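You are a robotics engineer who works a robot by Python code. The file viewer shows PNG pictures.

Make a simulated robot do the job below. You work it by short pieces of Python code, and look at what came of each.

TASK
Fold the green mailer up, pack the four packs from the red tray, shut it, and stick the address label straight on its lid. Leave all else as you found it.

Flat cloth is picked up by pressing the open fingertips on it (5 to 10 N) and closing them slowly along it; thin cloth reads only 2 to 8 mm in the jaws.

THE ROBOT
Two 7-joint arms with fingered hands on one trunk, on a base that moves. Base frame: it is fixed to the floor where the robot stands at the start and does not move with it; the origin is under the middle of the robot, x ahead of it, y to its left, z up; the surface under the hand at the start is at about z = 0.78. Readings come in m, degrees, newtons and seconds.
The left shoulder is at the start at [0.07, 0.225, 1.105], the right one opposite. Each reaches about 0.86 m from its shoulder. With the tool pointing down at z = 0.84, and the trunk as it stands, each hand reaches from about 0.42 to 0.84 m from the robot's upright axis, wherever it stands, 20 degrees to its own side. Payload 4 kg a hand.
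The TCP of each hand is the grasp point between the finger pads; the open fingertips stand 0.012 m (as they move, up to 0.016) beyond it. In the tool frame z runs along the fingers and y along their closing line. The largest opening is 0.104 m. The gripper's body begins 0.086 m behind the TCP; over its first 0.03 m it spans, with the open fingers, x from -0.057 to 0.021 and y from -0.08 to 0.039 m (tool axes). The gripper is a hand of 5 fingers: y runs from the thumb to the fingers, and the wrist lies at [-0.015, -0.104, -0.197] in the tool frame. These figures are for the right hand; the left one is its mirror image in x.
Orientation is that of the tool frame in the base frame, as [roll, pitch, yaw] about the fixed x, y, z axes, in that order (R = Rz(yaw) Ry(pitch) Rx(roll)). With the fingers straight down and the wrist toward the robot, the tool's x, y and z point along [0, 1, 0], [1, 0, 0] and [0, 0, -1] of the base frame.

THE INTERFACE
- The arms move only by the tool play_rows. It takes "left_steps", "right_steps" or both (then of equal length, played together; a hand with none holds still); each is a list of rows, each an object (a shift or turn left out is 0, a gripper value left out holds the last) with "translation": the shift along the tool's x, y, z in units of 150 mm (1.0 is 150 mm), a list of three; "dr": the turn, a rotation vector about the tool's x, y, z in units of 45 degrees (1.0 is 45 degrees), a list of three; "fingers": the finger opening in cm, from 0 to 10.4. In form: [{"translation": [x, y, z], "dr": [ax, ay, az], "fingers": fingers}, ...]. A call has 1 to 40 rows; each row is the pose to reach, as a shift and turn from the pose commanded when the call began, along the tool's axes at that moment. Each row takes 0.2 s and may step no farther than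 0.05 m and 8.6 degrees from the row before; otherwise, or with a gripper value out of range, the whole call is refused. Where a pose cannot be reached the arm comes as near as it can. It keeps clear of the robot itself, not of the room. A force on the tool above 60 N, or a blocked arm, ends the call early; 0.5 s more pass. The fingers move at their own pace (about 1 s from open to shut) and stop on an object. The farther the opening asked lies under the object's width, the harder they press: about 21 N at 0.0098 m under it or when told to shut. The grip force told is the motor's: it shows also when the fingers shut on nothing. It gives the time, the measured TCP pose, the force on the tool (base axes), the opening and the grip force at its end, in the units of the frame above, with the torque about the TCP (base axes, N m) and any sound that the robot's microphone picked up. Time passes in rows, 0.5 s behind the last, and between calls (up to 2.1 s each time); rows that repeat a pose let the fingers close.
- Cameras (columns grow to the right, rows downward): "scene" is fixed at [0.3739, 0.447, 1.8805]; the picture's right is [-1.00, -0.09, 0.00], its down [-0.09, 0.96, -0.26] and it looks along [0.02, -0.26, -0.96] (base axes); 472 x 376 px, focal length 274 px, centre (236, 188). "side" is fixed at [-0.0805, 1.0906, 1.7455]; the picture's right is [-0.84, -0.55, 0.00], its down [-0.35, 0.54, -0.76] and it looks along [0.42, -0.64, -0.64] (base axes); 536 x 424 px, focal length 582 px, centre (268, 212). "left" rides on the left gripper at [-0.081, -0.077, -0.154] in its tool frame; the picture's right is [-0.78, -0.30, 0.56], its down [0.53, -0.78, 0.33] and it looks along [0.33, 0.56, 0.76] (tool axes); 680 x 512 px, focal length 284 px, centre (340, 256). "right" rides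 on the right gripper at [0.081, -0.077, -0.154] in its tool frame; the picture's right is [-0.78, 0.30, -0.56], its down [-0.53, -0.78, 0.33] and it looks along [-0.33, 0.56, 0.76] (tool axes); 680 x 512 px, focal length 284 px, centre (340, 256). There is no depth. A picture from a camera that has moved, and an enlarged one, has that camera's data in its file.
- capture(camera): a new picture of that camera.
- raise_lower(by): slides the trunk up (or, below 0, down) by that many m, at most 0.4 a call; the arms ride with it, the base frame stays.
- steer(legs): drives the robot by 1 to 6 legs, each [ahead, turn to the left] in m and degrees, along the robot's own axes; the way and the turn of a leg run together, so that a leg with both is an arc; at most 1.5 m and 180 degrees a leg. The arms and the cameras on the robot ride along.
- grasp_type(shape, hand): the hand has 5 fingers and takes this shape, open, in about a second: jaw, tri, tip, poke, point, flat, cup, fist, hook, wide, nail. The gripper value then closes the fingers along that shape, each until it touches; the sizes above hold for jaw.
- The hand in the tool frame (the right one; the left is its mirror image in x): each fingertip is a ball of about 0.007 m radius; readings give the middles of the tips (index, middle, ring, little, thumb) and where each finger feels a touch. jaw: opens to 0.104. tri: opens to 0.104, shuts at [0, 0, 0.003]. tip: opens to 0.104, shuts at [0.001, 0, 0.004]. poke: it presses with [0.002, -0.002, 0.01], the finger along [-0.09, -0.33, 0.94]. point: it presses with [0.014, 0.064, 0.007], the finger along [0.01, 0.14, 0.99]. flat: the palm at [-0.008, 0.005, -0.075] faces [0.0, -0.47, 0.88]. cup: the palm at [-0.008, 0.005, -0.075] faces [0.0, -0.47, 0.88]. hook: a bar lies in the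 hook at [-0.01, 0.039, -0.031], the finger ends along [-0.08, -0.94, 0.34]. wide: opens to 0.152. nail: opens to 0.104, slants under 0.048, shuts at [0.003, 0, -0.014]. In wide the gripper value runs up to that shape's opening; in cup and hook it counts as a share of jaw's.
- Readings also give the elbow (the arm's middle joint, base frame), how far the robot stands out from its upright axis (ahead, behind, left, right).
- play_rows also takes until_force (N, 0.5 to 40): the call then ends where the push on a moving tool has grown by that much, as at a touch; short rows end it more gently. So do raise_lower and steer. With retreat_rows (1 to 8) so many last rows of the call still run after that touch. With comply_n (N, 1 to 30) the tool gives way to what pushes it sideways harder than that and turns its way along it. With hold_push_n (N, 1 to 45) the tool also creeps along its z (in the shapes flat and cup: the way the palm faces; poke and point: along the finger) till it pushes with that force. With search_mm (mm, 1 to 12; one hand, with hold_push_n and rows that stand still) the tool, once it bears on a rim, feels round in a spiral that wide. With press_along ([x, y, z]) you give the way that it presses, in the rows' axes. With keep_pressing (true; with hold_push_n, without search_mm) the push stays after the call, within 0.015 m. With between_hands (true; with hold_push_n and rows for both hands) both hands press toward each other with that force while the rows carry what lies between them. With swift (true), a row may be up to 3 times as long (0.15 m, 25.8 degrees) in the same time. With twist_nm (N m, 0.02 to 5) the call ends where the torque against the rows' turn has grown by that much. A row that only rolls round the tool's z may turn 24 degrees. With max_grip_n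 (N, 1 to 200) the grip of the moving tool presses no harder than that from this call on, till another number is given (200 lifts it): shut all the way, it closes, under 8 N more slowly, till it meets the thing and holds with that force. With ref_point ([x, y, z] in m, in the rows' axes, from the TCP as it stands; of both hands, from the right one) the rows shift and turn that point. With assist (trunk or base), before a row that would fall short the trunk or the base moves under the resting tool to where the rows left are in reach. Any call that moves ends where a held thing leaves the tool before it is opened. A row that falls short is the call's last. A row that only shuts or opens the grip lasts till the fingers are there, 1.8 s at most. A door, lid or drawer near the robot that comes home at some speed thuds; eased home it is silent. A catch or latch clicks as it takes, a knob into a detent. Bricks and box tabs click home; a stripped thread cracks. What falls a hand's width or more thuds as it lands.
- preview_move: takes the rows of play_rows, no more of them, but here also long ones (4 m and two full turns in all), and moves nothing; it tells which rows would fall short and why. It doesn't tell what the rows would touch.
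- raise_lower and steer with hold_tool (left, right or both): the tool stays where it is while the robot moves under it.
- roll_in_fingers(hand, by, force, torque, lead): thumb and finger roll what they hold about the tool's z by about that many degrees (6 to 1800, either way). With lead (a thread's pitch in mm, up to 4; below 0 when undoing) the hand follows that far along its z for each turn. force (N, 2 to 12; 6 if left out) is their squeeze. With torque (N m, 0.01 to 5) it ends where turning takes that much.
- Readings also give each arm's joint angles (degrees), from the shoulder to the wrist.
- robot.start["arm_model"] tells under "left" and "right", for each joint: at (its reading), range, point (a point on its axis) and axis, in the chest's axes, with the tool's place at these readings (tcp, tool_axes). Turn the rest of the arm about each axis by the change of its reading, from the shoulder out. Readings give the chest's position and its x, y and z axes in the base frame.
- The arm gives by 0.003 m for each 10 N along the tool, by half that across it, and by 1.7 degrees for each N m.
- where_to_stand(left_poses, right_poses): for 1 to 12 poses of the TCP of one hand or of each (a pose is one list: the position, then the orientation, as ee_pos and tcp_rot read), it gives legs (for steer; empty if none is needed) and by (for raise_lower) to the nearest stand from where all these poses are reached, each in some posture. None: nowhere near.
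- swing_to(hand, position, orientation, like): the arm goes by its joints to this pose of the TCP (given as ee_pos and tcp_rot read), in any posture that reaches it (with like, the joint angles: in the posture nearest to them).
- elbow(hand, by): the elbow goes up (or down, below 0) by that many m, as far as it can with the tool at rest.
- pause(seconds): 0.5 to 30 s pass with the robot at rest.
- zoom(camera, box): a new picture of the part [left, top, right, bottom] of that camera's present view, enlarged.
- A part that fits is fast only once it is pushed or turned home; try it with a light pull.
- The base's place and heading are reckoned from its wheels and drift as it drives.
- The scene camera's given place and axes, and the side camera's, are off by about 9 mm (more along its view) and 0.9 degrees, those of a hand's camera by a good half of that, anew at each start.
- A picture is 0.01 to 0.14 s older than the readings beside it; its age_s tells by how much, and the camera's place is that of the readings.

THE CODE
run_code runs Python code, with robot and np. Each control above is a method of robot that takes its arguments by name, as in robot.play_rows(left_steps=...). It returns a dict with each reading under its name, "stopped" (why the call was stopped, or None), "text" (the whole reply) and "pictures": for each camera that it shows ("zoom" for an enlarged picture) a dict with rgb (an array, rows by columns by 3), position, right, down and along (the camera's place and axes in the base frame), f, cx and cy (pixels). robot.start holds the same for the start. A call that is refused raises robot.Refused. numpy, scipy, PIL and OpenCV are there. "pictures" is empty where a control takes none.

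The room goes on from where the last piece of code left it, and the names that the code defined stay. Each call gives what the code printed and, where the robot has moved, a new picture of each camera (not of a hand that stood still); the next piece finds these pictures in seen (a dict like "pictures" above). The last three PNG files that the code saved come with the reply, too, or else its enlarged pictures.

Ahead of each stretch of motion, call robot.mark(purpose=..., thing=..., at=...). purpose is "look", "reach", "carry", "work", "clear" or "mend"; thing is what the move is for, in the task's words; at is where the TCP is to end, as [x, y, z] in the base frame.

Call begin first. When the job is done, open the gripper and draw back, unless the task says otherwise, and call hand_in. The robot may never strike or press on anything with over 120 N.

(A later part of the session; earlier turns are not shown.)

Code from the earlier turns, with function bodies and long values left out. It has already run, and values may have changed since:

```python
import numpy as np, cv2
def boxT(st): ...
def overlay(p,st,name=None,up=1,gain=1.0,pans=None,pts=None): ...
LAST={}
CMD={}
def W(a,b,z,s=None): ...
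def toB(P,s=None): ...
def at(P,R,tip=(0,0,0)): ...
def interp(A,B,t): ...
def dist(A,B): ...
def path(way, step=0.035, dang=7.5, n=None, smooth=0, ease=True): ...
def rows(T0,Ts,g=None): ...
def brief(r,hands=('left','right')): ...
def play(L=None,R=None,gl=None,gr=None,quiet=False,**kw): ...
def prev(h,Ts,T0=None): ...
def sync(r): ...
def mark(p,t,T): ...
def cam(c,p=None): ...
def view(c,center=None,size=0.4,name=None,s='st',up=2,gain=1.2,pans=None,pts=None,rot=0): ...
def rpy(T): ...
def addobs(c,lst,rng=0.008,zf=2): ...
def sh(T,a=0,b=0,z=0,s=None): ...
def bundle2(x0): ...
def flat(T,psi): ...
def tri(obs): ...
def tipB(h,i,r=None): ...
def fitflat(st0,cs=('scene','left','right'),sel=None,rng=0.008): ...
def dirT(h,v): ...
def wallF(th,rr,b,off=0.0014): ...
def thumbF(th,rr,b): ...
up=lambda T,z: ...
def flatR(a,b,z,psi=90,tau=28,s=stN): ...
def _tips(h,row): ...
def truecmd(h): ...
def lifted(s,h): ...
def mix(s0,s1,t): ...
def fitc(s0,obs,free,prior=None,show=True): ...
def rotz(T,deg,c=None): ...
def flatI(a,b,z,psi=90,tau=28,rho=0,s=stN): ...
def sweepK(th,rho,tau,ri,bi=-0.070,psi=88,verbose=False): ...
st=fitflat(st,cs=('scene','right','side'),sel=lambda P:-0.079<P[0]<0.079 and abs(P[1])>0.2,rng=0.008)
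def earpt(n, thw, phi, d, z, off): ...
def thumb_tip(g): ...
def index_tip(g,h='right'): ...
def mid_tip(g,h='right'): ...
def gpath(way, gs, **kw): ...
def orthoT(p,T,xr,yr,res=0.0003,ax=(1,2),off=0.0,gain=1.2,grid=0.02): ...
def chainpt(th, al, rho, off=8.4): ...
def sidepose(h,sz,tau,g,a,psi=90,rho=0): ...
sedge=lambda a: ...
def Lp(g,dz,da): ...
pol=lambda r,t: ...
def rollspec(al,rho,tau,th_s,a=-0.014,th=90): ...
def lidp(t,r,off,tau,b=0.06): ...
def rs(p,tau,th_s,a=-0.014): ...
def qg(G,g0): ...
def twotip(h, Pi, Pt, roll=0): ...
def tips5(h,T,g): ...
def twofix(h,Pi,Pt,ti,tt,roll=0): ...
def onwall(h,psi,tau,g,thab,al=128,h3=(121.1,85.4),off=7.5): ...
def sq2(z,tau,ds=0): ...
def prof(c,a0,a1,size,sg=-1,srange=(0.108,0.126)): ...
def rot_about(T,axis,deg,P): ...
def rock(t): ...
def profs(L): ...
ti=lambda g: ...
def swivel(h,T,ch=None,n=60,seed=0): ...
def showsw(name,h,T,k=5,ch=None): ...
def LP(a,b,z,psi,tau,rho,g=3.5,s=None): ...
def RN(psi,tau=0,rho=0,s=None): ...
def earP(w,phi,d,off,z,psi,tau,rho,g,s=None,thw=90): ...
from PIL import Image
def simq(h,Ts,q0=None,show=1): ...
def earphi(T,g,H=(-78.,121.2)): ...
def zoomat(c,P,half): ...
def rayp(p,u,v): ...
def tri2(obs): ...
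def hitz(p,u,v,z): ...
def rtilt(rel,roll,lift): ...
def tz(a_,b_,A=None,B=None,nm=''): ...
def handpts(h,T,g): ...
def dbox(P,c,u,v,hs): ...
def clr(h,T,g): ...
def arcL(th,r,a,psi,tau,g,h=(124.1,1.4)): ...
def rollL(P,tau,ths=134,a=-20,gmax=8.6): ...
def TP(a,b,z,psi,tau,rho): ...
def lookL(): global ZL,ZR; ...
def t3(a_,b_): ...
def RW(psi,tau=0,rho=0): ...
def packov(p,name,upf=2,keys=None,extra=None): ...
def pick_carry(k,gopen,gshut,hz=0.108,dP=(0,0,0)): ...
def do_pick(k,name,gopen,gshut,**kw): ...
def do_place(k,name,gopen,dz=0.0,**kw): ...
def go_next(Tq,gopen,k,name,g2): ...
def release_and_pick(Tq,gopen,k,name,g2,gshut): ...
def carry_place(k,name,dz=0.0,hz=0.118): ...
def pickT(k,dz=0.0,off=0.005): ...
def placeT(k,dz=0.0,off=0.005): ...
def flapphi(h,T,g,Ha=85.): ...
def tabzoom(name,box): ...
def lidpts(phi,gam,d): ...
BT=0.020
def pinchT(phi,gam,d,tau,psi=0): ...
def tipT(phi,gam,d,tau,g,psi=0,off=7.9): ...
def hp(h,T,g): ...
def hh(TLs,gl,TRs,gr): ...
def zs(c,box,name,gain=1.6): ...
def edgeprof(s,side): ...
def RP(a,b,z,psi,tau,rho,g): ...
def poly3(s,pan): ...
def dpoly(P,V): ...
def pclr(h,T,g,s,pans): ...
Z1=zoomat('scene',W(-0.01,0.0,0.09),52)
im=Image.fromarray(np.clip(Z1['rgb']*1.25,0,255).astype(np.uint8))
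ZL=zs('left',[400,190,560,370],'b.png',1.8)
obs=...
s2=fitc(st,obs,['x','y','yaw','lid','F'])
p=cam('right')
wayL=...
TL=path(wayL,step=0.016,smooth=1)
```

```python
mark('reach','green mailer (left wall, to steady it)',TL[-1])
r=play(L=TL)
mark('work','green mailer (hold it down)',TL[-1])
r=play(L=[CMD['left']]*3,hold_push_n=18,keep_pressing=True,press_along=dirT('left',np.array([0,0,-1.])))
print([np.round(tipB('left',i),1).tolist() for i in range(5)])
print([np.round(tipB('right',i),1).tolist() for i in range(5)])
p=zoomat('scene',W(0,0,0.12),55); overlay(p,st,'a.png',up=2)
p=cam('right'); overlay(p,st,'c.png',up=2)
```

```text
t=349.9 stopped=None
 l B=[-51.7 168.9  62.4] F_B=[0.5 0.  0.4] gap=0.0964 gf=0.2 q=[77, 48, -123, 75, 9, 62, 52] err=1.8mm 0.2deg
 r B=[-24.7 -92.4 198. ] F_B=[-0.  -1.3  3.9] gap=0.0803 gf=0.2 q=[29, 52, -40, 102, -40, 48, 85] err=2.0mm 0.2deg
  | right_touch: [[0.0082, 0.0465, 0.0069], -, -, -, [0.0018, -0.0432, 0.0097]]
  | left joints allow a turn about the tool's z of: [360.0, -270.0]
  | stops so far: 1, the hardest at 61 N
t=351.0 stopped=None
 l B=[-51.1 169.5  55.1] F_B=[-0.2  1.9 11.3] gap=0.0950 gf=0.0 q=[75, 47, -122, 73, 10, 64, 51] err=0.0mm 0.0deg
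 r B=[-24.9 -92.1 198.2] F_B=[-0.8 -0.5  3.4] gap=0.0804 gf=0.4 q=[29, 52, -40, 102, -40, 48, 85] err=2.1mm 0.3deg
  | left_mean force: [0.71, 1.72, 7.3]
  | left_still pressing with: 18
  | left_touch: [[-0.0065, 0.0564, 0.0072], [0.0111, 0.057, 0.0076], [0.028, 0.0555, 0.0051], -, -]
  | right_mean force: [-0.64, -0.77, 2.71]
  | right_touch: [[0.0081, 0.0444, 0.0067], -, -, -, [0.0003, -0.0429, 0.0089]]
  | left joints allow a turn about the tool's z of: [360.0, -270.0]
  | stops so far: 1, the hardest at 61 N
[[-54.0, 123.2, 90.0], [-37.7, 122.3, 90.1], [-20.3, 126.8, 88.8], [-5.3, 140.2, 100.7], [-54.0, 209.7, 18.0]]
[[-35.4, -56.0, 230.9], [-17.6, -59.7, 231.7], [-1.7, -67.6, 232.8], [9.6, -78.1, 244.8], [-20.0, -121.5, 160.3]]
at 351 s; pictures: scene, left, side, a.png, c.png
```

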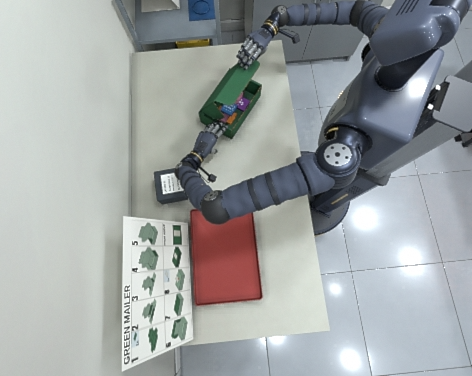

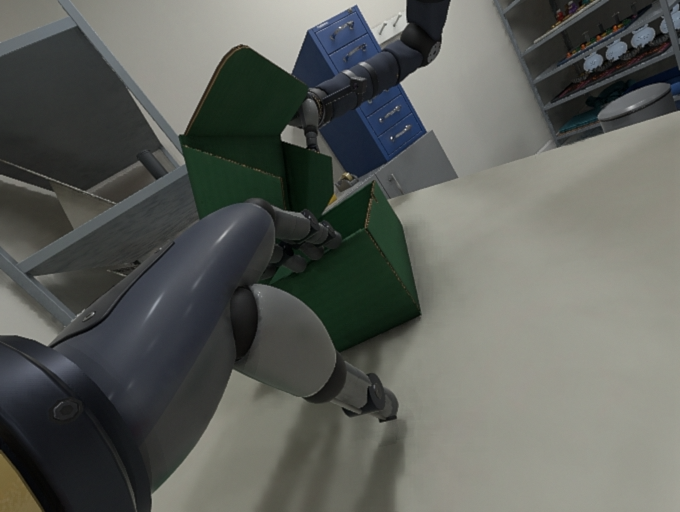

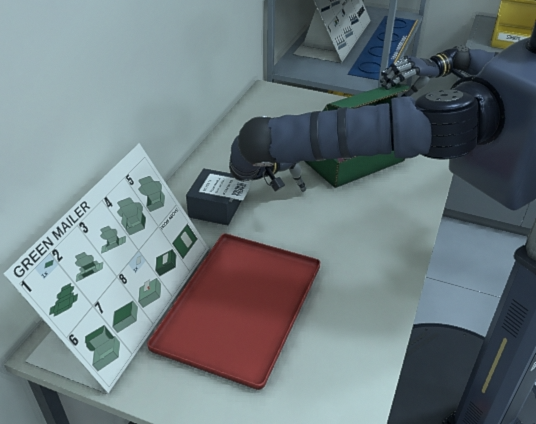

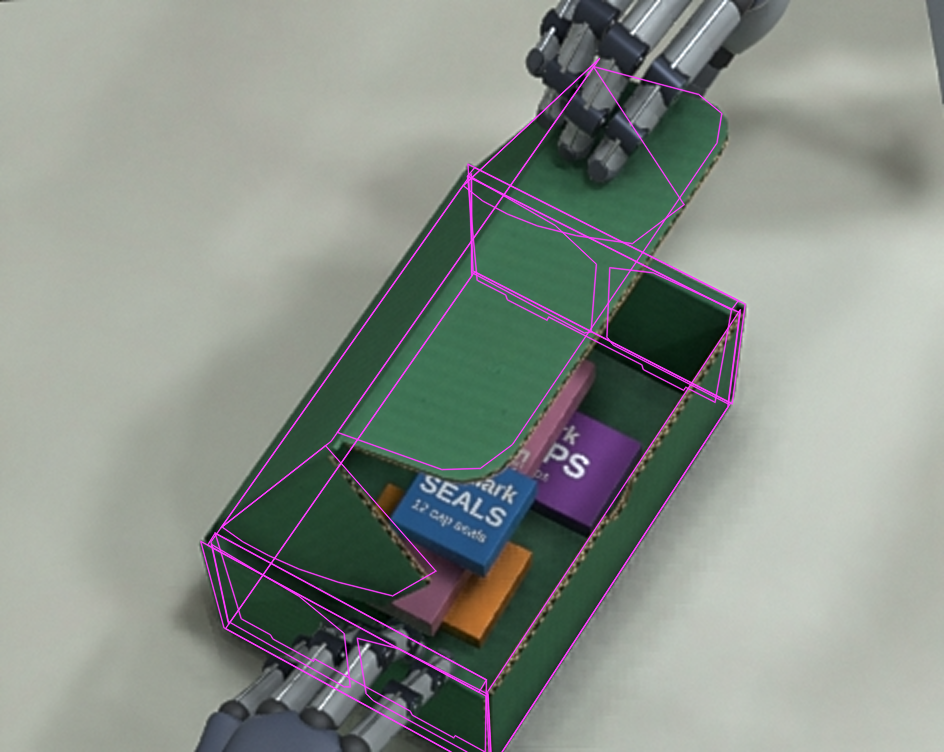

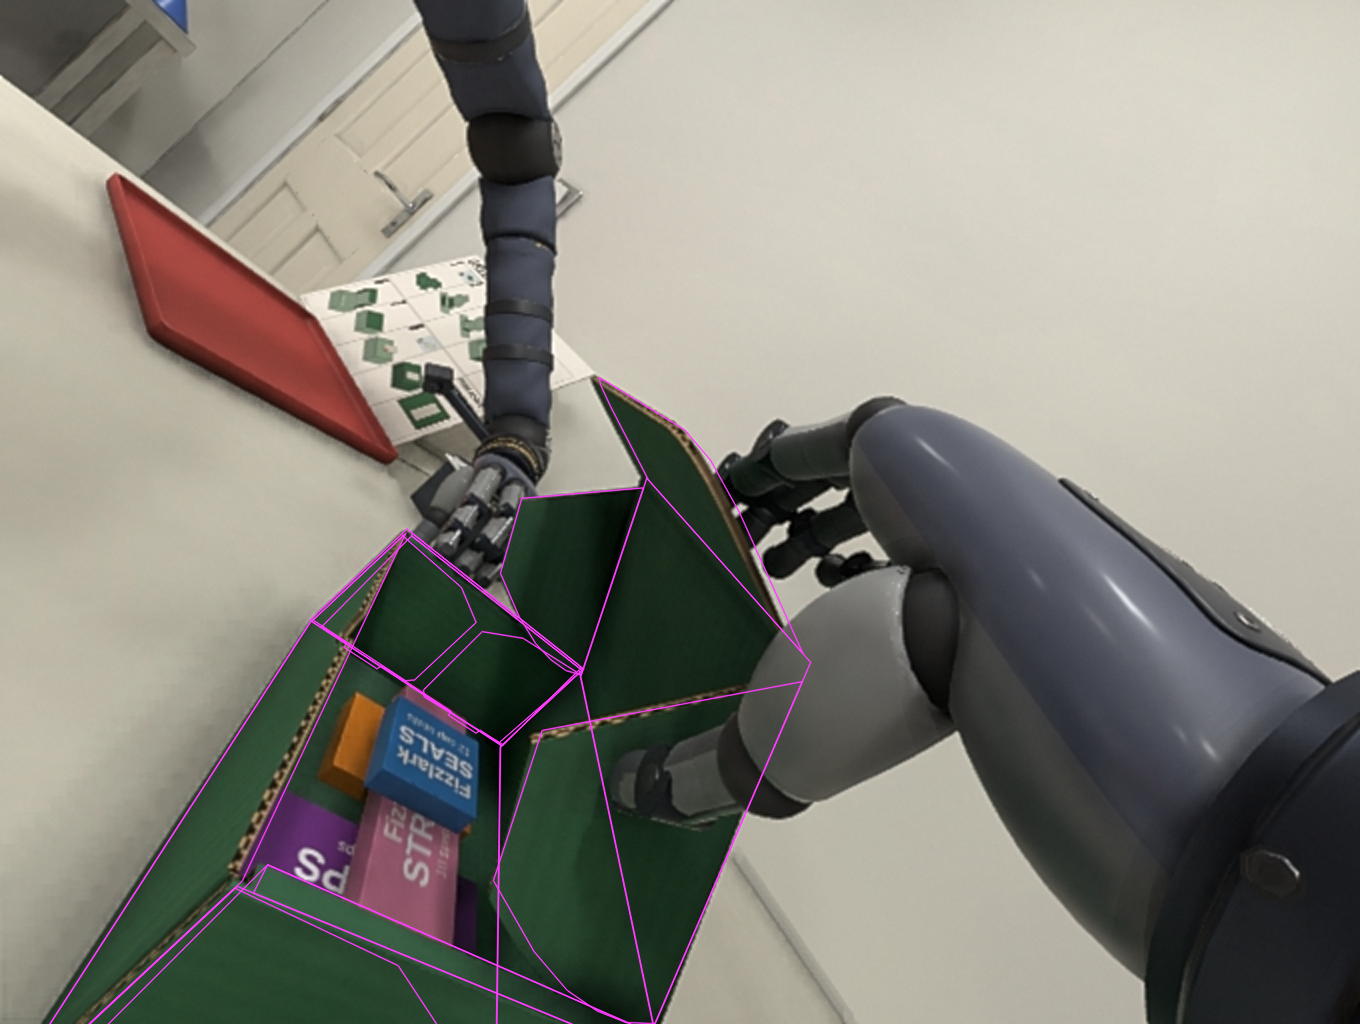

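```python
CMD['left']=truecmd('left')
way=[CMD['right'],RP(-37,-57,233,77,48,-4,8.2),RP(-39,-50,238,58,48,0,8.2),RP(-41,-15,242,30,49,2,6.5),RP(-42,26,244,0,50,3,3.5)]
TR,GR=gpath(way,[8,8.2,8.2,6.5,3.5],step=0.02,dang=7,smooth=1)
s5=dict(st,lid=28,T=41)
for T,g in zip(TR,GR): print(round(g,1),tips5('right',T,g),pclr('right',T,g,s5,['T','lid']))
print(len(handpts('right',TR[0],8)))
for T,g in zip(TR,GR):
    hp=handpts('right',T,g)
    print([int(min(dpoly(toB(P)*1000,poly3(s5,p))-r*1000-1.35 for P,r in hp[4:])) for p in ['T','lid','dR']])
print(prev('right',TR))
o=simq('right',TR,q0=LAST['r']['right_joint angles'],show=2)
print(BT)
```

```text
8.1 [[-35, -57, 230], [-18, -58, 232], [-3, -63, 239], [9, -74, 250], [-25, -122, 160]] [[58, 58, 41, 55], [45, 49, 44, 62]]
8.2 [[-37, -56, 233], [-20, -59, 234], [-5, -66, 239], [7, -78, 250], [-38, -122, 162]] [[60, 61, 41, 54], [55, 59, 51, 68]]
8.2 [[-38, -54, 235], [-22, -59, 236], [-7, -67, 240], [4, -81, 250], [-50, -119, 163]] [[62, 62, 39, 52], [64, 68, 58, 74]]
8.2 [[-39, -52, 237], [-23, -59, 237], [-10, -68, 241], [1, -83, 250], [-59, -114, 165]] [[63, 62, 37, 50], [71, 75, 66, 80]]
8.2 [[-38, -46, 239], [-24, -55, 239], [-12, -66, 242], [-3, -82, 252], [-67, -105, 167]] [[63, 60, 34, 45], [77, 81, 72, 86]]
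7.8 [[-39, -41, 239], [-25, -51, 239], [-15, -64, 243], [-8, -81, 252], [-74, -93, 170]] [[62, 58, 30, 40], [81, 86, 79, 92]]
7.4 [[-39, -33, 240], [-27, -44, 240], [-18, -58, 243], [-13, -76, 252], [-78, -78, 174]] [[60, 57, 29, 37], [83, 90, 87, 98]]
7.0 [[-40, -24, 241], [-29, -37, 241], [-21, -52, 244], [-19, -70, 253], [-82, -62, 178]] [[58, 55, 30, 38], [84, 93, 96, 107]]
6.6 [[-40, -16, 242], [-30, -30, 242], [-25, -46, 245], [-24, -64, 253], [-83, -47, 182]] [[54, 53, 34, 40], [84, 95, 102, 116]]
5.9 [[-40, -7, 243], [-33, -22, 242], [-29, -39, 245], [-31, -57, 253], [-83, -31, 187]] [[50, 49, 38, 47], [82, 95, 108, 125]]
5.2 [[-41, 2, 243], [-35, -14, 242], [-33, -31, 245], [-37, -49, 253], [-82, -15, 192]] [[44, 44, 41, 54], [79, 93, 111, 131]]
4.6 [[-41, 11, 244], [-37, -6, 243], [-37, -22, 245], [-43, -40, 254], [-79, 0, 198]] [[38, 38, 42, 59], [75, 90, 113, 136]]
3.9 [[-42, 21, 244], [-40, 4, 243], [-42, -13, 246], [-50, -29, 254], [-77, 14, 203]] [[32, 33, 42, 62], [71, 87, 114, 140]]
3.5 [[-42, 26, 244], [-42, 9, 243], [-45, -7, 246], [-54, -23, 254], [-75, 22, 206]] [[29, 29, 42, 64], [69, 85, 115, 141]]
9
[22, 22, 43]
[21, 21, 40]
[20, 21, 38]
[19, 21, 38]
[19, 23, 40]
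[17, 24, 41]
[16, 27, 47]
[14, 30, 53]
[13, 34, 60]
[11, 38, 68]
[9, 43, 77]
[7, 48, 87]
[5, 54, 99]
[4, 57, 106]
every row is in reach
right fingertips at the last pose, as now bent (base frame): [[0.456, -0.167, 1.043], [0.447, -0.181, 1.039], [0.434, -0.193, 1.037], [0.42, -0.203, 1.044], [0.398, -0.142, 0.968]]
0 [ 28  54 -40 104 -40  44  88] (np.float64(2.2984197344397843e-06), array([[ 0.007, -0.168,  1.205],
       [-0.019, -0.233,  1.205],
       [-0.023, -0.318,  1.154],
       [-0.011, -0.514,  1.031],
       [ 0.089, -0.508,  1.023],
       [ 0.294, -0.459,  1.031],
       [ 0.324, -0.413,  1.027]]))
2 [ 23  60 -41 116 -42  25  97] (np.float64(3.70206631199499e-05), array([[ 0.007, -0.168,  1.205],
       [-0.019, -0.233,  1.205],
       [-0.032, -0.32 ,  1.16 ],
       [-0.044, -0.523,  1.048],
       [ 0.055, -0.504,  1.038],
       [ 0.252, -0.429,  1.036],
       [ 0.29 , -0.39 ,  1.032]]))
4 [ 28  65 -55 127 -47  -1 105] (np.float64(3.112737304780372e-05), array([[ 0.007, -0.168,  1.205],
       [-0.019, -0.233,  1.205],
       [-0.034, -0.324,  1.169],
       [-0.051, -0.536,  1.076],
       [ 0.04 , -0.496,  1.057],
       [ 0.215, -0.38 ,  1.039],
       [ 0.261, -0.351,  1.034]]))
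6 [ 43  63 -78 136 -38 -31  96] (np.float64(0.0002808899030415171), array([[ 0.007, -0.168,  1.205],
       [-0.019, -0.233,  1.205],
       [-0.023, -0.327,  1.173],
       [-0.016, -0.542,  1.087],
       [ 0.058, -0.478,  1.065],
       [ 0.192, -0.316,  1.042],
       [ 0.244, -0.298,  1.038]]))
8 [ 42  51 -81 140 -35 -58  85] (np.float64(5.461223151255745e-05), array([[ 0.007, -0.168,  1.205],
       [-0.019, -0.233,  1.205],
       [-0.009, -0.32 ,  1.159],
       [ 0.032, -0.515,  1.04 ],
       [ 0.09 , -0.433,  1.033],
       [ 0.184, -0.244,  1.045],
       [ 0.238, -0.239,  1.041]]))
10 [ 38  34 -81 138 -39 -81  77] (np.float64(4.824881665719283e-05), array([[ 0.007, -0.168,  1.205],
       [-0.019, -0.233,  1.205],
       [ 0.008, -0.304,  1.141],
       [ 0.085, -0.456,  0.985],
       [ 0.129, -0.366,  0.996],
       [ 0.19 , -0.171,  1.048],
       [ 0.245, -0.178,  1.045]]))
12 [ 37  18 -82 130 -48 -99  71] (np.float64(2.9958425738204605e-05), array([[ 0.007, -0.168,  1.205],
       [-0.019, -0.233,  1.205],
       [ 0.022, -0.282,  1.13 ],
       [ 0.131, -0.381,  0.95 ],
       [ 0.166, -0.289,  0.974],
       [ 0.211, -0.099,  1.052],
       [ 0.262, -0.119,  1.049]]))
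13 [  36   14  -81  127  -50 -102   70] (np.float64(3.361390404574142e-06), array([[ 0.007, -0.168,  1.205],
       [-0.019, -0.233,  1.205],
       [ 0.025, -0.276,  1.128],
       [ 0.141, -0.36 ,  0.946],
       [ 0.176, -0.268,  0.971],
       [ 0.218, -0.079,  1.054],
       [ 0.268, -0.102,  1.051]]))
0.02
at 351 s; pictures: scene, side
```

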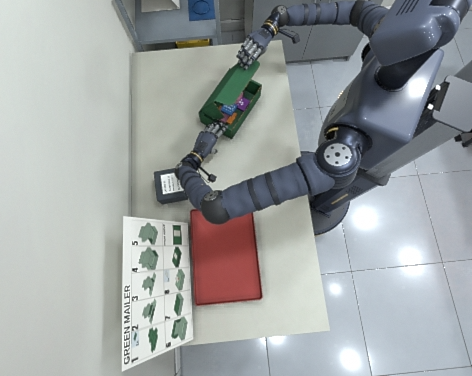

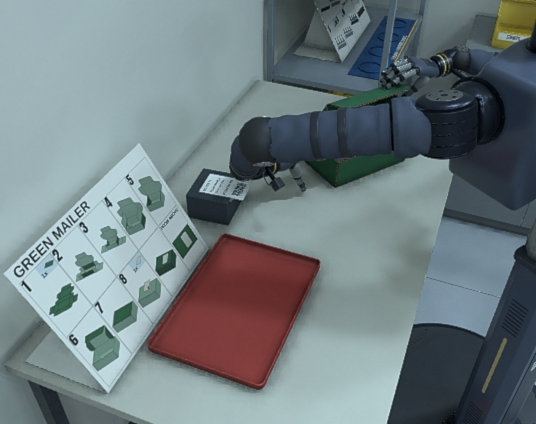

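```python
way=[CMD['right'],RP(-37,-60,233,77,48,-4,8.3),RP(-39,-55,238,58,48,0,8.3),RP(-41,-20,242,31,49,2,6.5),RP(-43,26,243,0,50,3,3.5)]
TR,GR=gpath(way,[8,8.3,8.3,6.5,3.5],step=0.02,dang=7,smooth=1)
print([pclr('right',T,g,s5,['dR'])[0][0] for T,g in zip(TR,GR)],[tips5('right',T,g)[4] for T,g in zip(TR,GR)][:6])
mark('reach','green mailer (tuck flap)',TR[-1])
r=play(R=TR,gr=GR)
print([np.round(tipB('right',i),1).tolist() for i in range(5)])
p=zoomat('scene',W(0,0,0.12),55); overlay(p,s5,'a.png',up=2)
p=cam('left'); overlay(p,s5,'b.png',up=2)
p=cam('right'); overlay(p,s5,'c.png',up=2)
```

```text
[2, 4, 6, 10, 17, 27, 41, 56, 71, 86, 101, 116, 131, 139] [[-25, -123, 160], [-38, -126, 161], [-50, -124, 163], [-60, -119, 164], [-68, -110, 166], [-74, -98, 170]]
t=355.3 stopped=None
 l B=[-50.  167.7  57. ] F_B=[-0.6  0.7 21.1] gap=0.0952 gf=0.1 q=[74, 46, -121, 72, 10, 65, 50] err=10.2mm 2.9deg
 r B=[-60.5  20.9 226.9] F_B=[ 0.4 -0.6  2.4] gap=0.0361 gf=0.1 q=[32, 13, -79, 127, -52, -99, 68] err=1.4mm 0.5deg
  | left_still pressing with: 18
  | left_touch: [[-0.0057, 0.0537, 0.0086], [0.0154, 0.0558, 0.0094], -, -, -]
  | right_touch: [[0.0061, 0.0185, 0.0059], [-0.0108, 0.0199, 0.0067], -, -, -]
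  | right joints allow a turn about the tool's z of: [40.0, -270.0]
  | stops so far: 1, the hardest at 61 N
[[-41.9, 26.4, 243.5], [-41.0, 10.3, 242.6], [-44.9, -7.0, 244.7], [-51.9, -23.3, 252.7], [-74.6, 21.7, 205.4]]
at 355 s; pictures: scene, right, side, a.png, b.png, c.png
```

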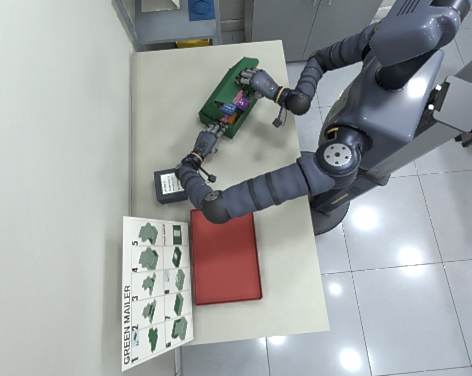

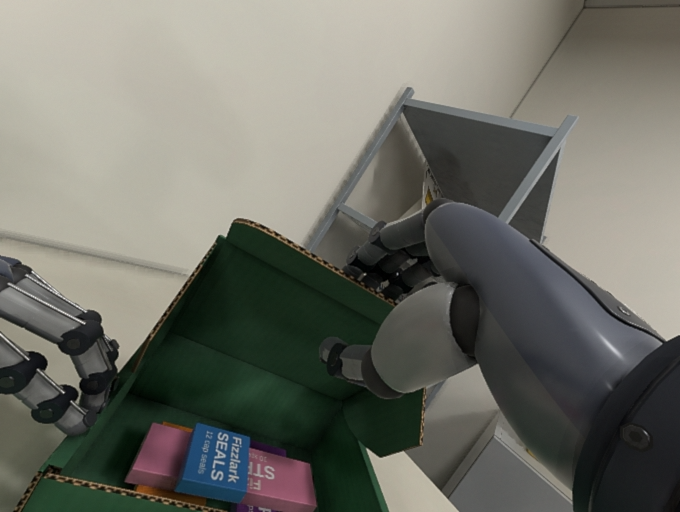

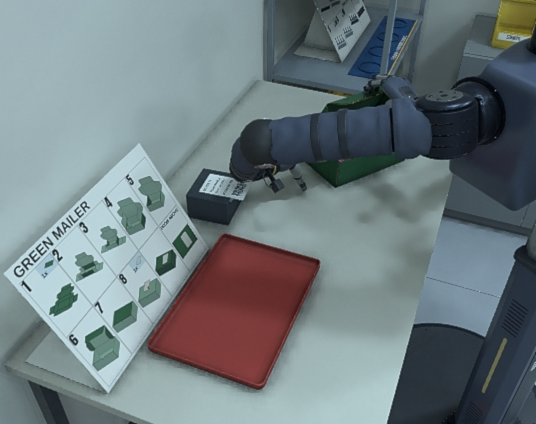

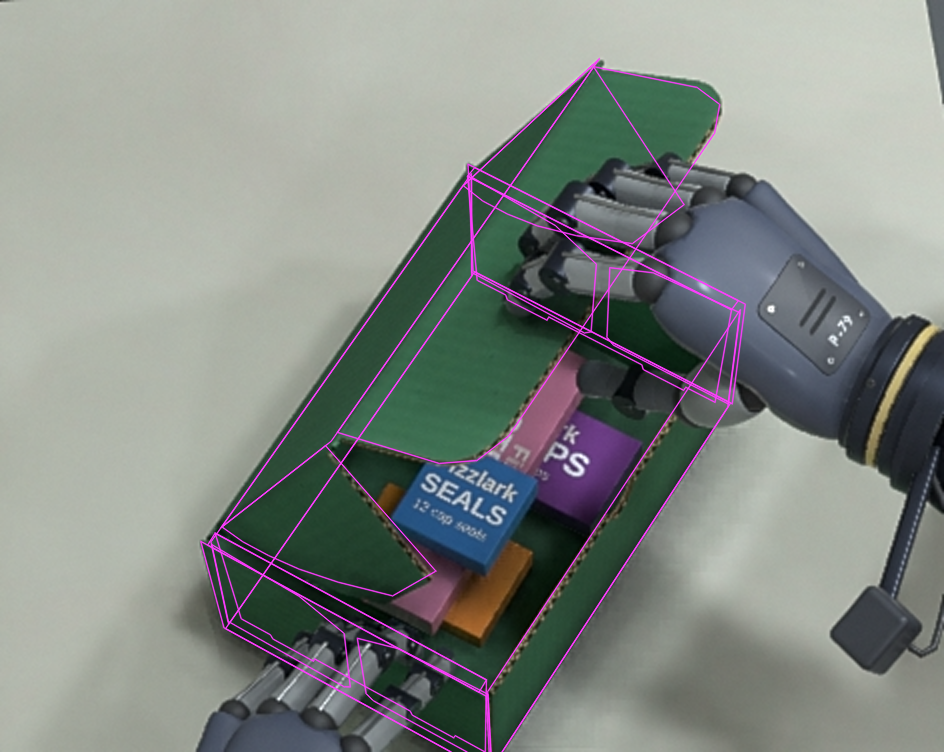

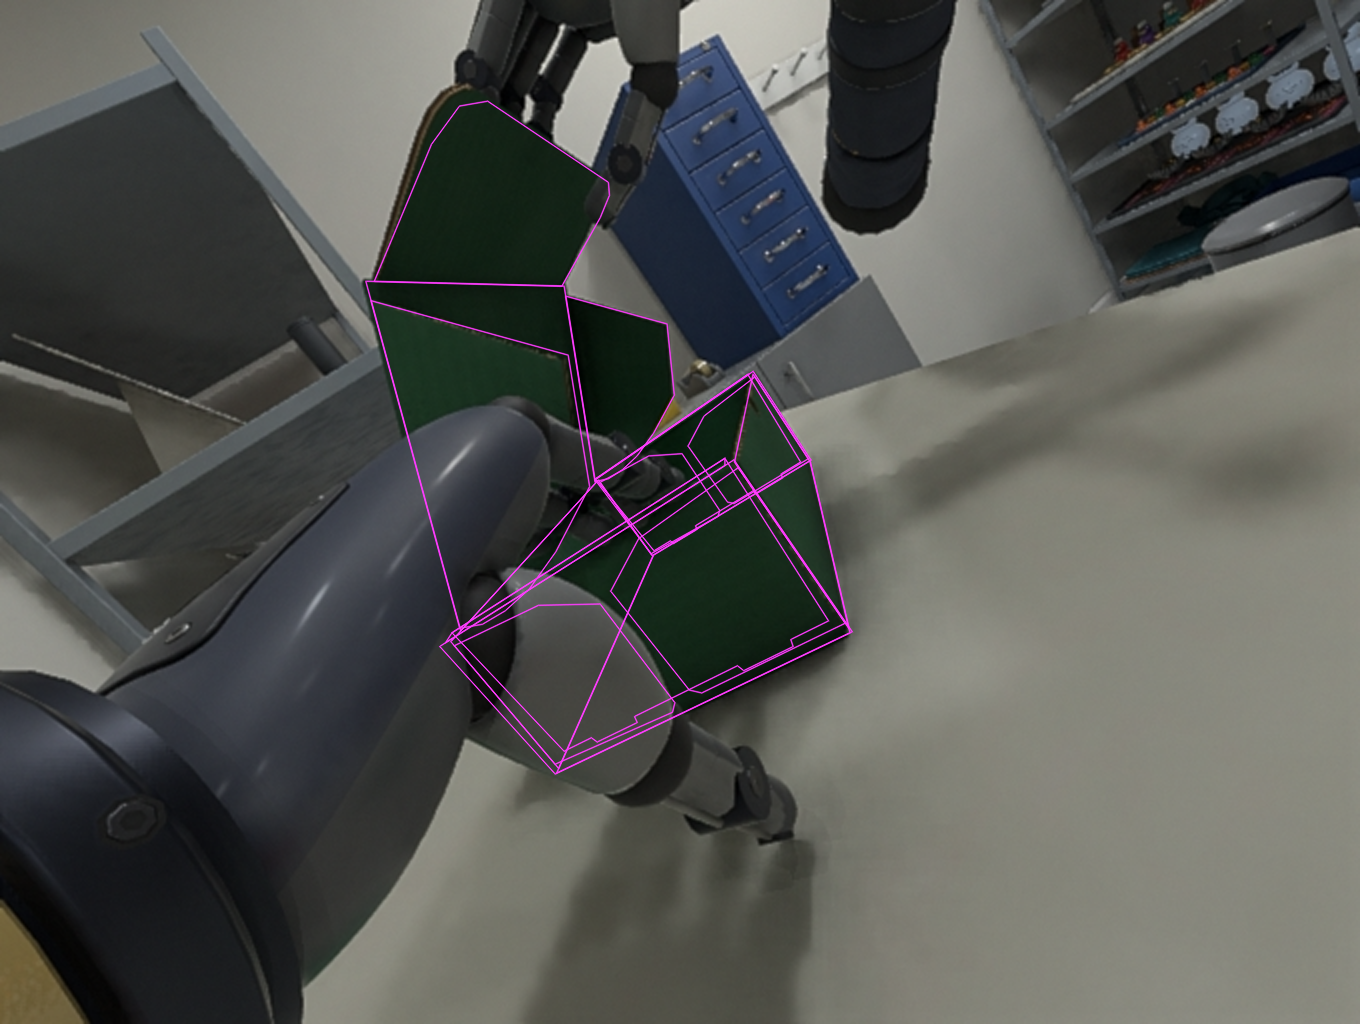

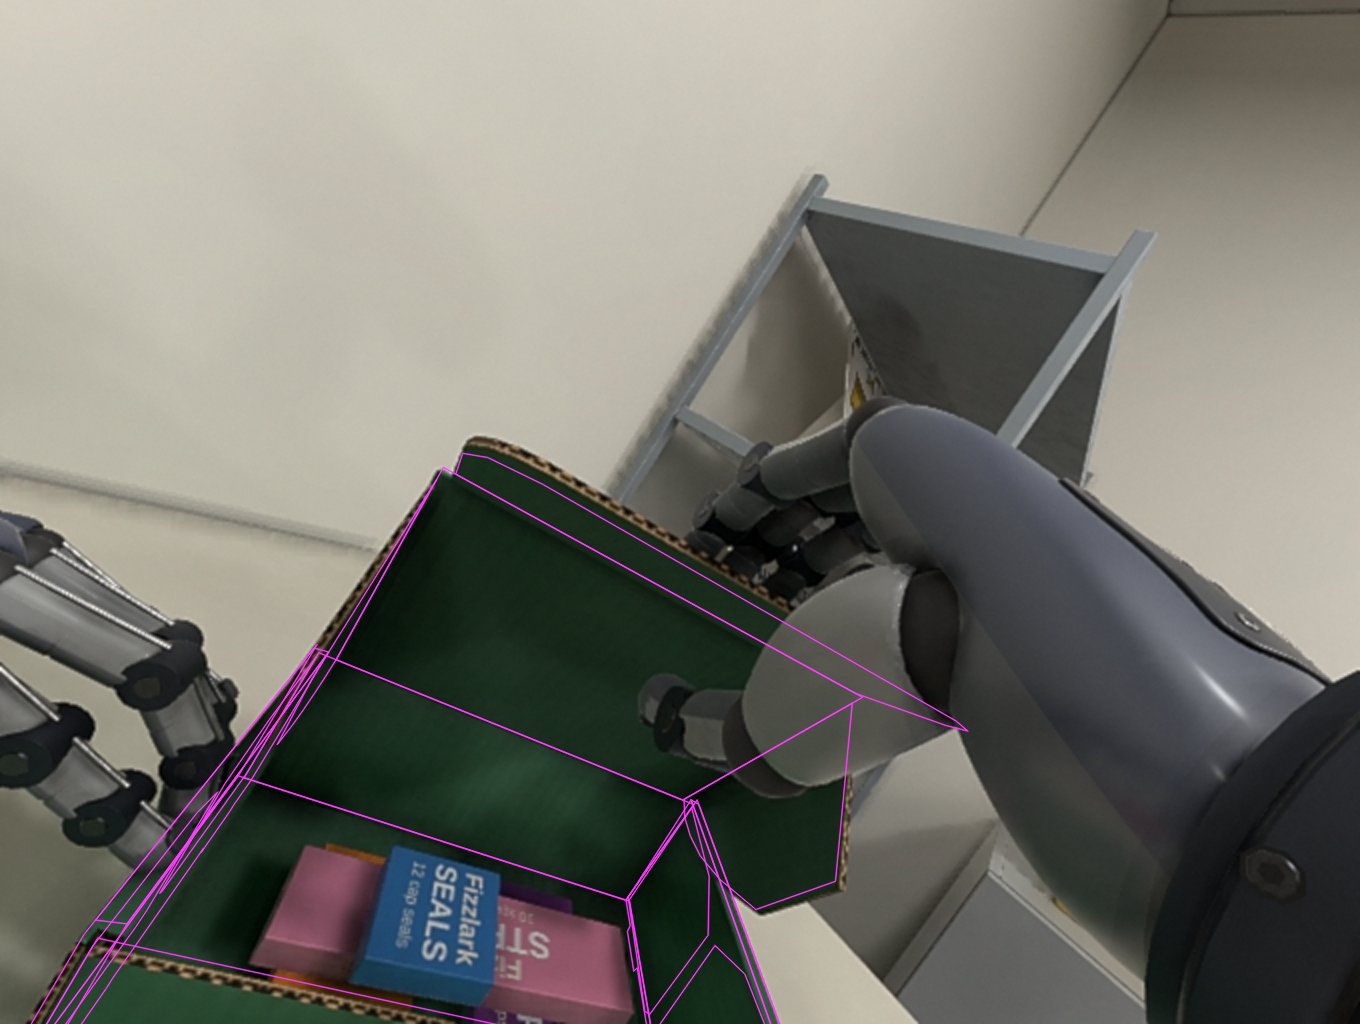

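```python
print([np.round(tipB('left',i),1).tolist() for i in range(5)])
P0=pinchT(28,40,52,50)
print(tips5('right',P0,0.3), lidpts(28,40,52))
seq=[pinchT(27,50,52,53),pinchT(26,60,52,57),pinchT(25,70,52,61)]
for T in seq: print(tips5('right',T,0.3))
TP1=path([CMD['right'],P0],step=0.008)
TP2=path([P0]+seq,step=0.008,dang=4)
print(len(TP1),len(TP2),prev('right',TP1+TP2))
for (f,g_),T in zip([(28,40),(27,50),(26,60),(25,70)],[P0]+seq):
    s_=dict(st,lid=f,T=g_); hp=handpts('right',T,0.3)
    print([int(dpoly(toB(P)*1000,poly3(s_,'T'))-r*1000-1.35) for P,r in hp])
print([(np.round(toB(P)*1000).tolist(),r) for P,r in hp])
```

```text
[[-54.2, 123.7, 91.4], [-36.7, 124.6, 90.7], [-21.9, 125.6, 92.7], [-5.0, 139.4, 103.9], [-52.1, 206.9, 18.7]]
[[-38, 26, 247], [-37, 9, 246], [-40, -7, 248], [-49, -24, 257], [-50, 20, 233]] (array([  5.014, 220.627]), array([-43.2  , 240.107]), array([-65.916, 249.285]), array([0.375, 0.927]))
[[-38, 26, 240], [-37, 9, 240], [-41, -7, 242], [-50, -24, 250], [-49, 20, 226]]
[[-37, 26, 234], [-37, 9, 233], [-40, -7, 235], [-50, -23, 242], [-48, 20, 219]]
[[-35, 26, 227], [-35, 9, 227], [-38, -7, 228], [-49, -23, 235], [-45, 20, 212]]
3 3 every row is in reach
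right fingertips at the last pose, as now bent (base frame): [[0.456, -0.167, 1.022], [0.448, -0.182, 1.021], [0.438, -0.195, 1.022], [0.423, -0.206, 1.029], [0.431, -0.16, 0.978]]
[-4, -4, 26, 56, 93, 149, 43, 124, 7]
[-3, -6, 25, 57, 93, 149, 44, 124, 7]
[-3, -8, 25, 57, 93, 148, 46, 124, 7]
[-3, -9, 25, 58, 94, 149, 47, 123, 7]
[([-45.0, 20.0, 212.0], 0.007), ([-66.0, 20.0, 213.0], 0.01), ([-119.0, 17.0, 212.0], 0.023), ([-151.0, 3.0, 252.0], 0.03), ([-199.0, 4.0, 238.0], 0.036), ([-265.0, 5.0, 225.0], 0.046), ([-101.0, -29.0, 268.0], 0.013), ([-215.0, 100.0, 233.0], 0.022), ([-52.0, -24.0, 234.0], 0.008)]
at 355 s; pictures: scene, side
```

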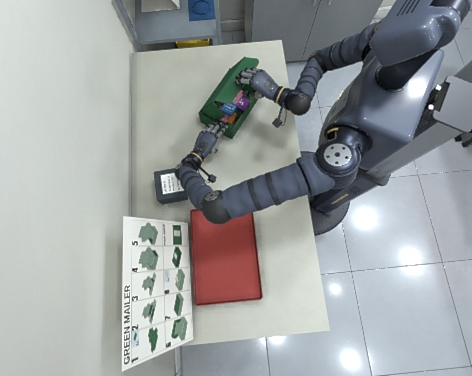

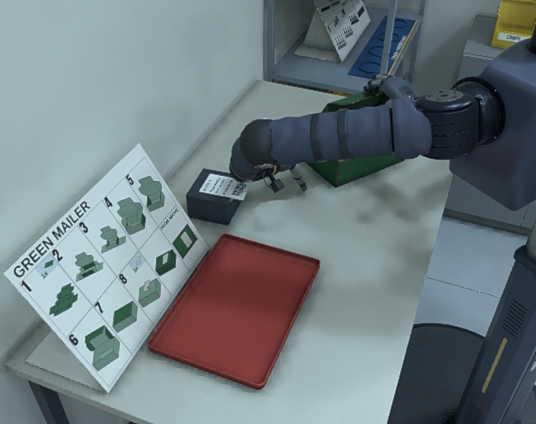

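```python
P0=pinchT(28.5,40,53,52)
seq=[pinchT(27,50,53,58),pinchT(25.5,60,53,65),pinchT(24.5,71,53,72)]
TP1=path([CMD['right'],P0],n=3)
TP2=path([P0]+seq,step=0.008,dang=4)
print(len(TP1),len(TP2),prev('right',TP1+TP2))
o=simq('right',TP1+TP2,q0=LAST['r']['right_joint angles'],show=0); print(np.round(o[-1]))
for (f,g_),T in zip([(28.5,40),(27,50),(25.5,60),(24.5,71)],[P0]+seq):
    s_=dict(st,lid=f,T=g_); hp=handpts('right',T,0.3)
    print([int(dpoly(toB(P)*1000,poly3(s_,'T'))-r*1000-1.35) for P,r in hp],tips5('right',T,0.3))
print([j['range'] for j in robot.start['arm_model']['right']['joints']] if 'joints' in robot.start['arm_model']['right'] else robot.start['arm_model']['right'].keys())
w2=[seq[-1],tipT(25,74,52,68,2.5),tipT(27,82,51,62,4.5),tipT(35,90,50,55,6.5),tipT(45,98,49,48,6.5),tipT(55,106,48,45,6.5),tipT(60,108,47,45,6.5)]
TT,GT=gpath(w2,[0.3,2.5,4.5,6.5,6.5,6.5,6.5],step=0.015,dang=5)
print(len(TT),prev('right',TP1+TP2+TT))
for T,g in zip(w2,[0.3,2.5,4.5,6.5,6.5,6.5,6.5]): print(tips5('right',T,g))
```

```text
3 6 every row is in reach
right fingertips at the last pose, as now bent (base frame): [[0.452, -0.165, 1.024], [0.445, -0.18, 1.023], [0.434, -0.193, 1.023], [0.418, -0.204, 1.028], [0.435, -0.161, 0.976]]
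[ 34.  17. -87. 114. -75. -94.  84.]
[-4, -4, 27, 57, 94, 150, 43, 125, 6] [[-40, 26, 246], [-39, 9, 245], [-43, -7, 248], [-52, -24, 256], [-52, 20, 232]]
[-3, -4, 26, 57, 94, 149, 43, 124, 6] [[-39, 26, 241], [-39, 9, 240], [-43, -7, 242], [-53, -23, 249], [-50, 20, 226]]
[-2, -4, 26, 57, 94, 149, 43, 123, 5] [[-38, 26, 236], [-37, 9, 235], [-41, -7, 237], [-52, -23, 242], [-46, 20, 219]]
[-2, -4, 26, 57, 93, 149, 43, 123, 5] [[-36, 26, 228], [-36, 9, 227], [-40, -7, 229], [-52, -23, 233], [-43, 20, 211]]
dict_keys(['at', 'range', 'point', 'axis', 'slides', 'tcp', 'tool_axes'])
11 every row is in reach
right fingertips at the last pose, as now bent (base frame): [[0.405, -0.141, 0.887], [0.397, -0.156, 0.886], [0.388, -0.17, 0.888], [0.375, -0.182, 0.897], [0.37, -0.13, 0.852]]
[[-36, 26, 228], [-36, 9, 227], [-40, -7, 229], [-52, -23, 233], [-43, 20, 211]]
[[-41, 26, 224], [-40, 9, 223], [-44, -7, 225], [-55, -23, 230], [-56, 22, 187]]
[[-44, 26, 213], [-43, 9, 212], [-47, -7, 214], [-57, -23, 220], [-72, 23, 160]]
[[-57, 26, 189], [-56, 9, 188], [-60, -7, 190], [-69, -23, 197], [-103, 23, 123]]
[[-68, 26, 159], [-67, 9, 158], [-70, -7, 161], [-79, -23, 169], [-122, 23, 100]]
[[-72, 26, 130], [-72, 9, 129], [-74, -7, 132], [-83, -23, 141], [-129, 23, 74]]
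[[-74, 26, 117], [-73, 9, 116], [-76, -7, 119], [-84, -23, 128], [-131, 23, 61]]
at 355 s; pictures: scene, side
```

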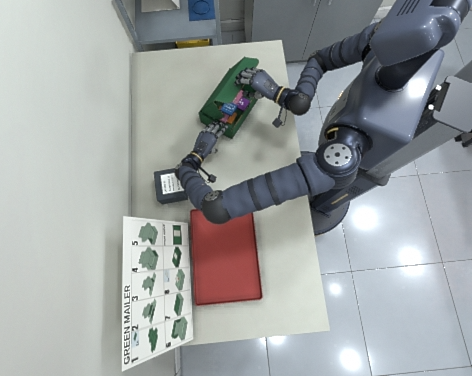

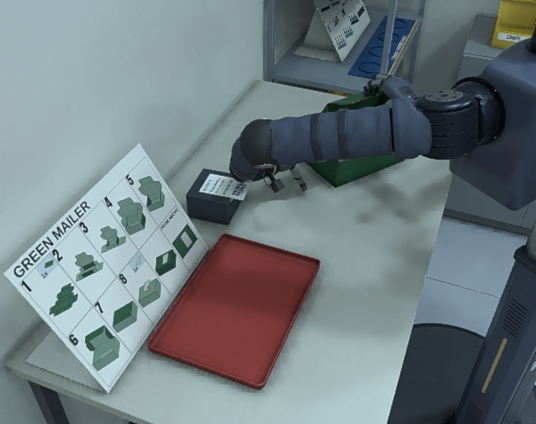

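```python
mark('work','green mailer (fold the tuck flap)',seq[-1])
r=play(R=TP1+[P0]+TP2,gr=[2.5,1.2,0,0]+[0]*len(TP2))
print([np.round(tipB('right',i),1).tolist() for i in range(5)])
s5=dict(st,lid=24.5,T=71)
p=zoomat('scene',W(0,0,0.12),55); overlay(p,s5,'a.png',up=2)
p=cam('left'); overlay(p,s5,'b.png',up=2)
p=cam('right'); overlay(p,s5,'c.png',up=2)
```

```text
t=357.8 stopped=None
 l B=[-50.1 167.6  60. ] F_B=[ 1.4 -0.7 17.1] gap=0.0952 gf=0.0 q=[74, 47, -121, 72, 10, 64, 50] err=13.1mm 2.2deg
 r B=[-44.7  19.5 225.2] F_B=[-2.9 -0.2  5.6] gap=0.0133 gf=20.7 q=[34, 17, -87, 114, -75, -93, 84] err=4.9mm 0.5deg
  | left_still pressing with: 18
  | left_touch: [[-0.0056, 0.0509, 0.0088], [0.0137, 0.0551, 0.0116], -, -, -]
  | right_touch: [[0.0059, 0.0079, 0.003], [-0.0116, 0.0088, 0.0039], [-0.0271, 0.0089, -0.0001], [-0.0433, 0.0076, -0.0117], [0.0025, 0.0036, -0.0027]]
  | right joints allow a turn about the tool's z of: [60.0, -240.0]
  | stops so far: 1, the hardest at 61 N
[[-38.2, 26.3, 235.9], [-36.9, 7.6, 236.9], [-41.4, -8.4, 237.9], [-52.6, -23.5, 238.7], [-47.0, 20.6, 224.6]]
at 358 s; pictures: scene, right, side, a.png, b.png, c.png
```

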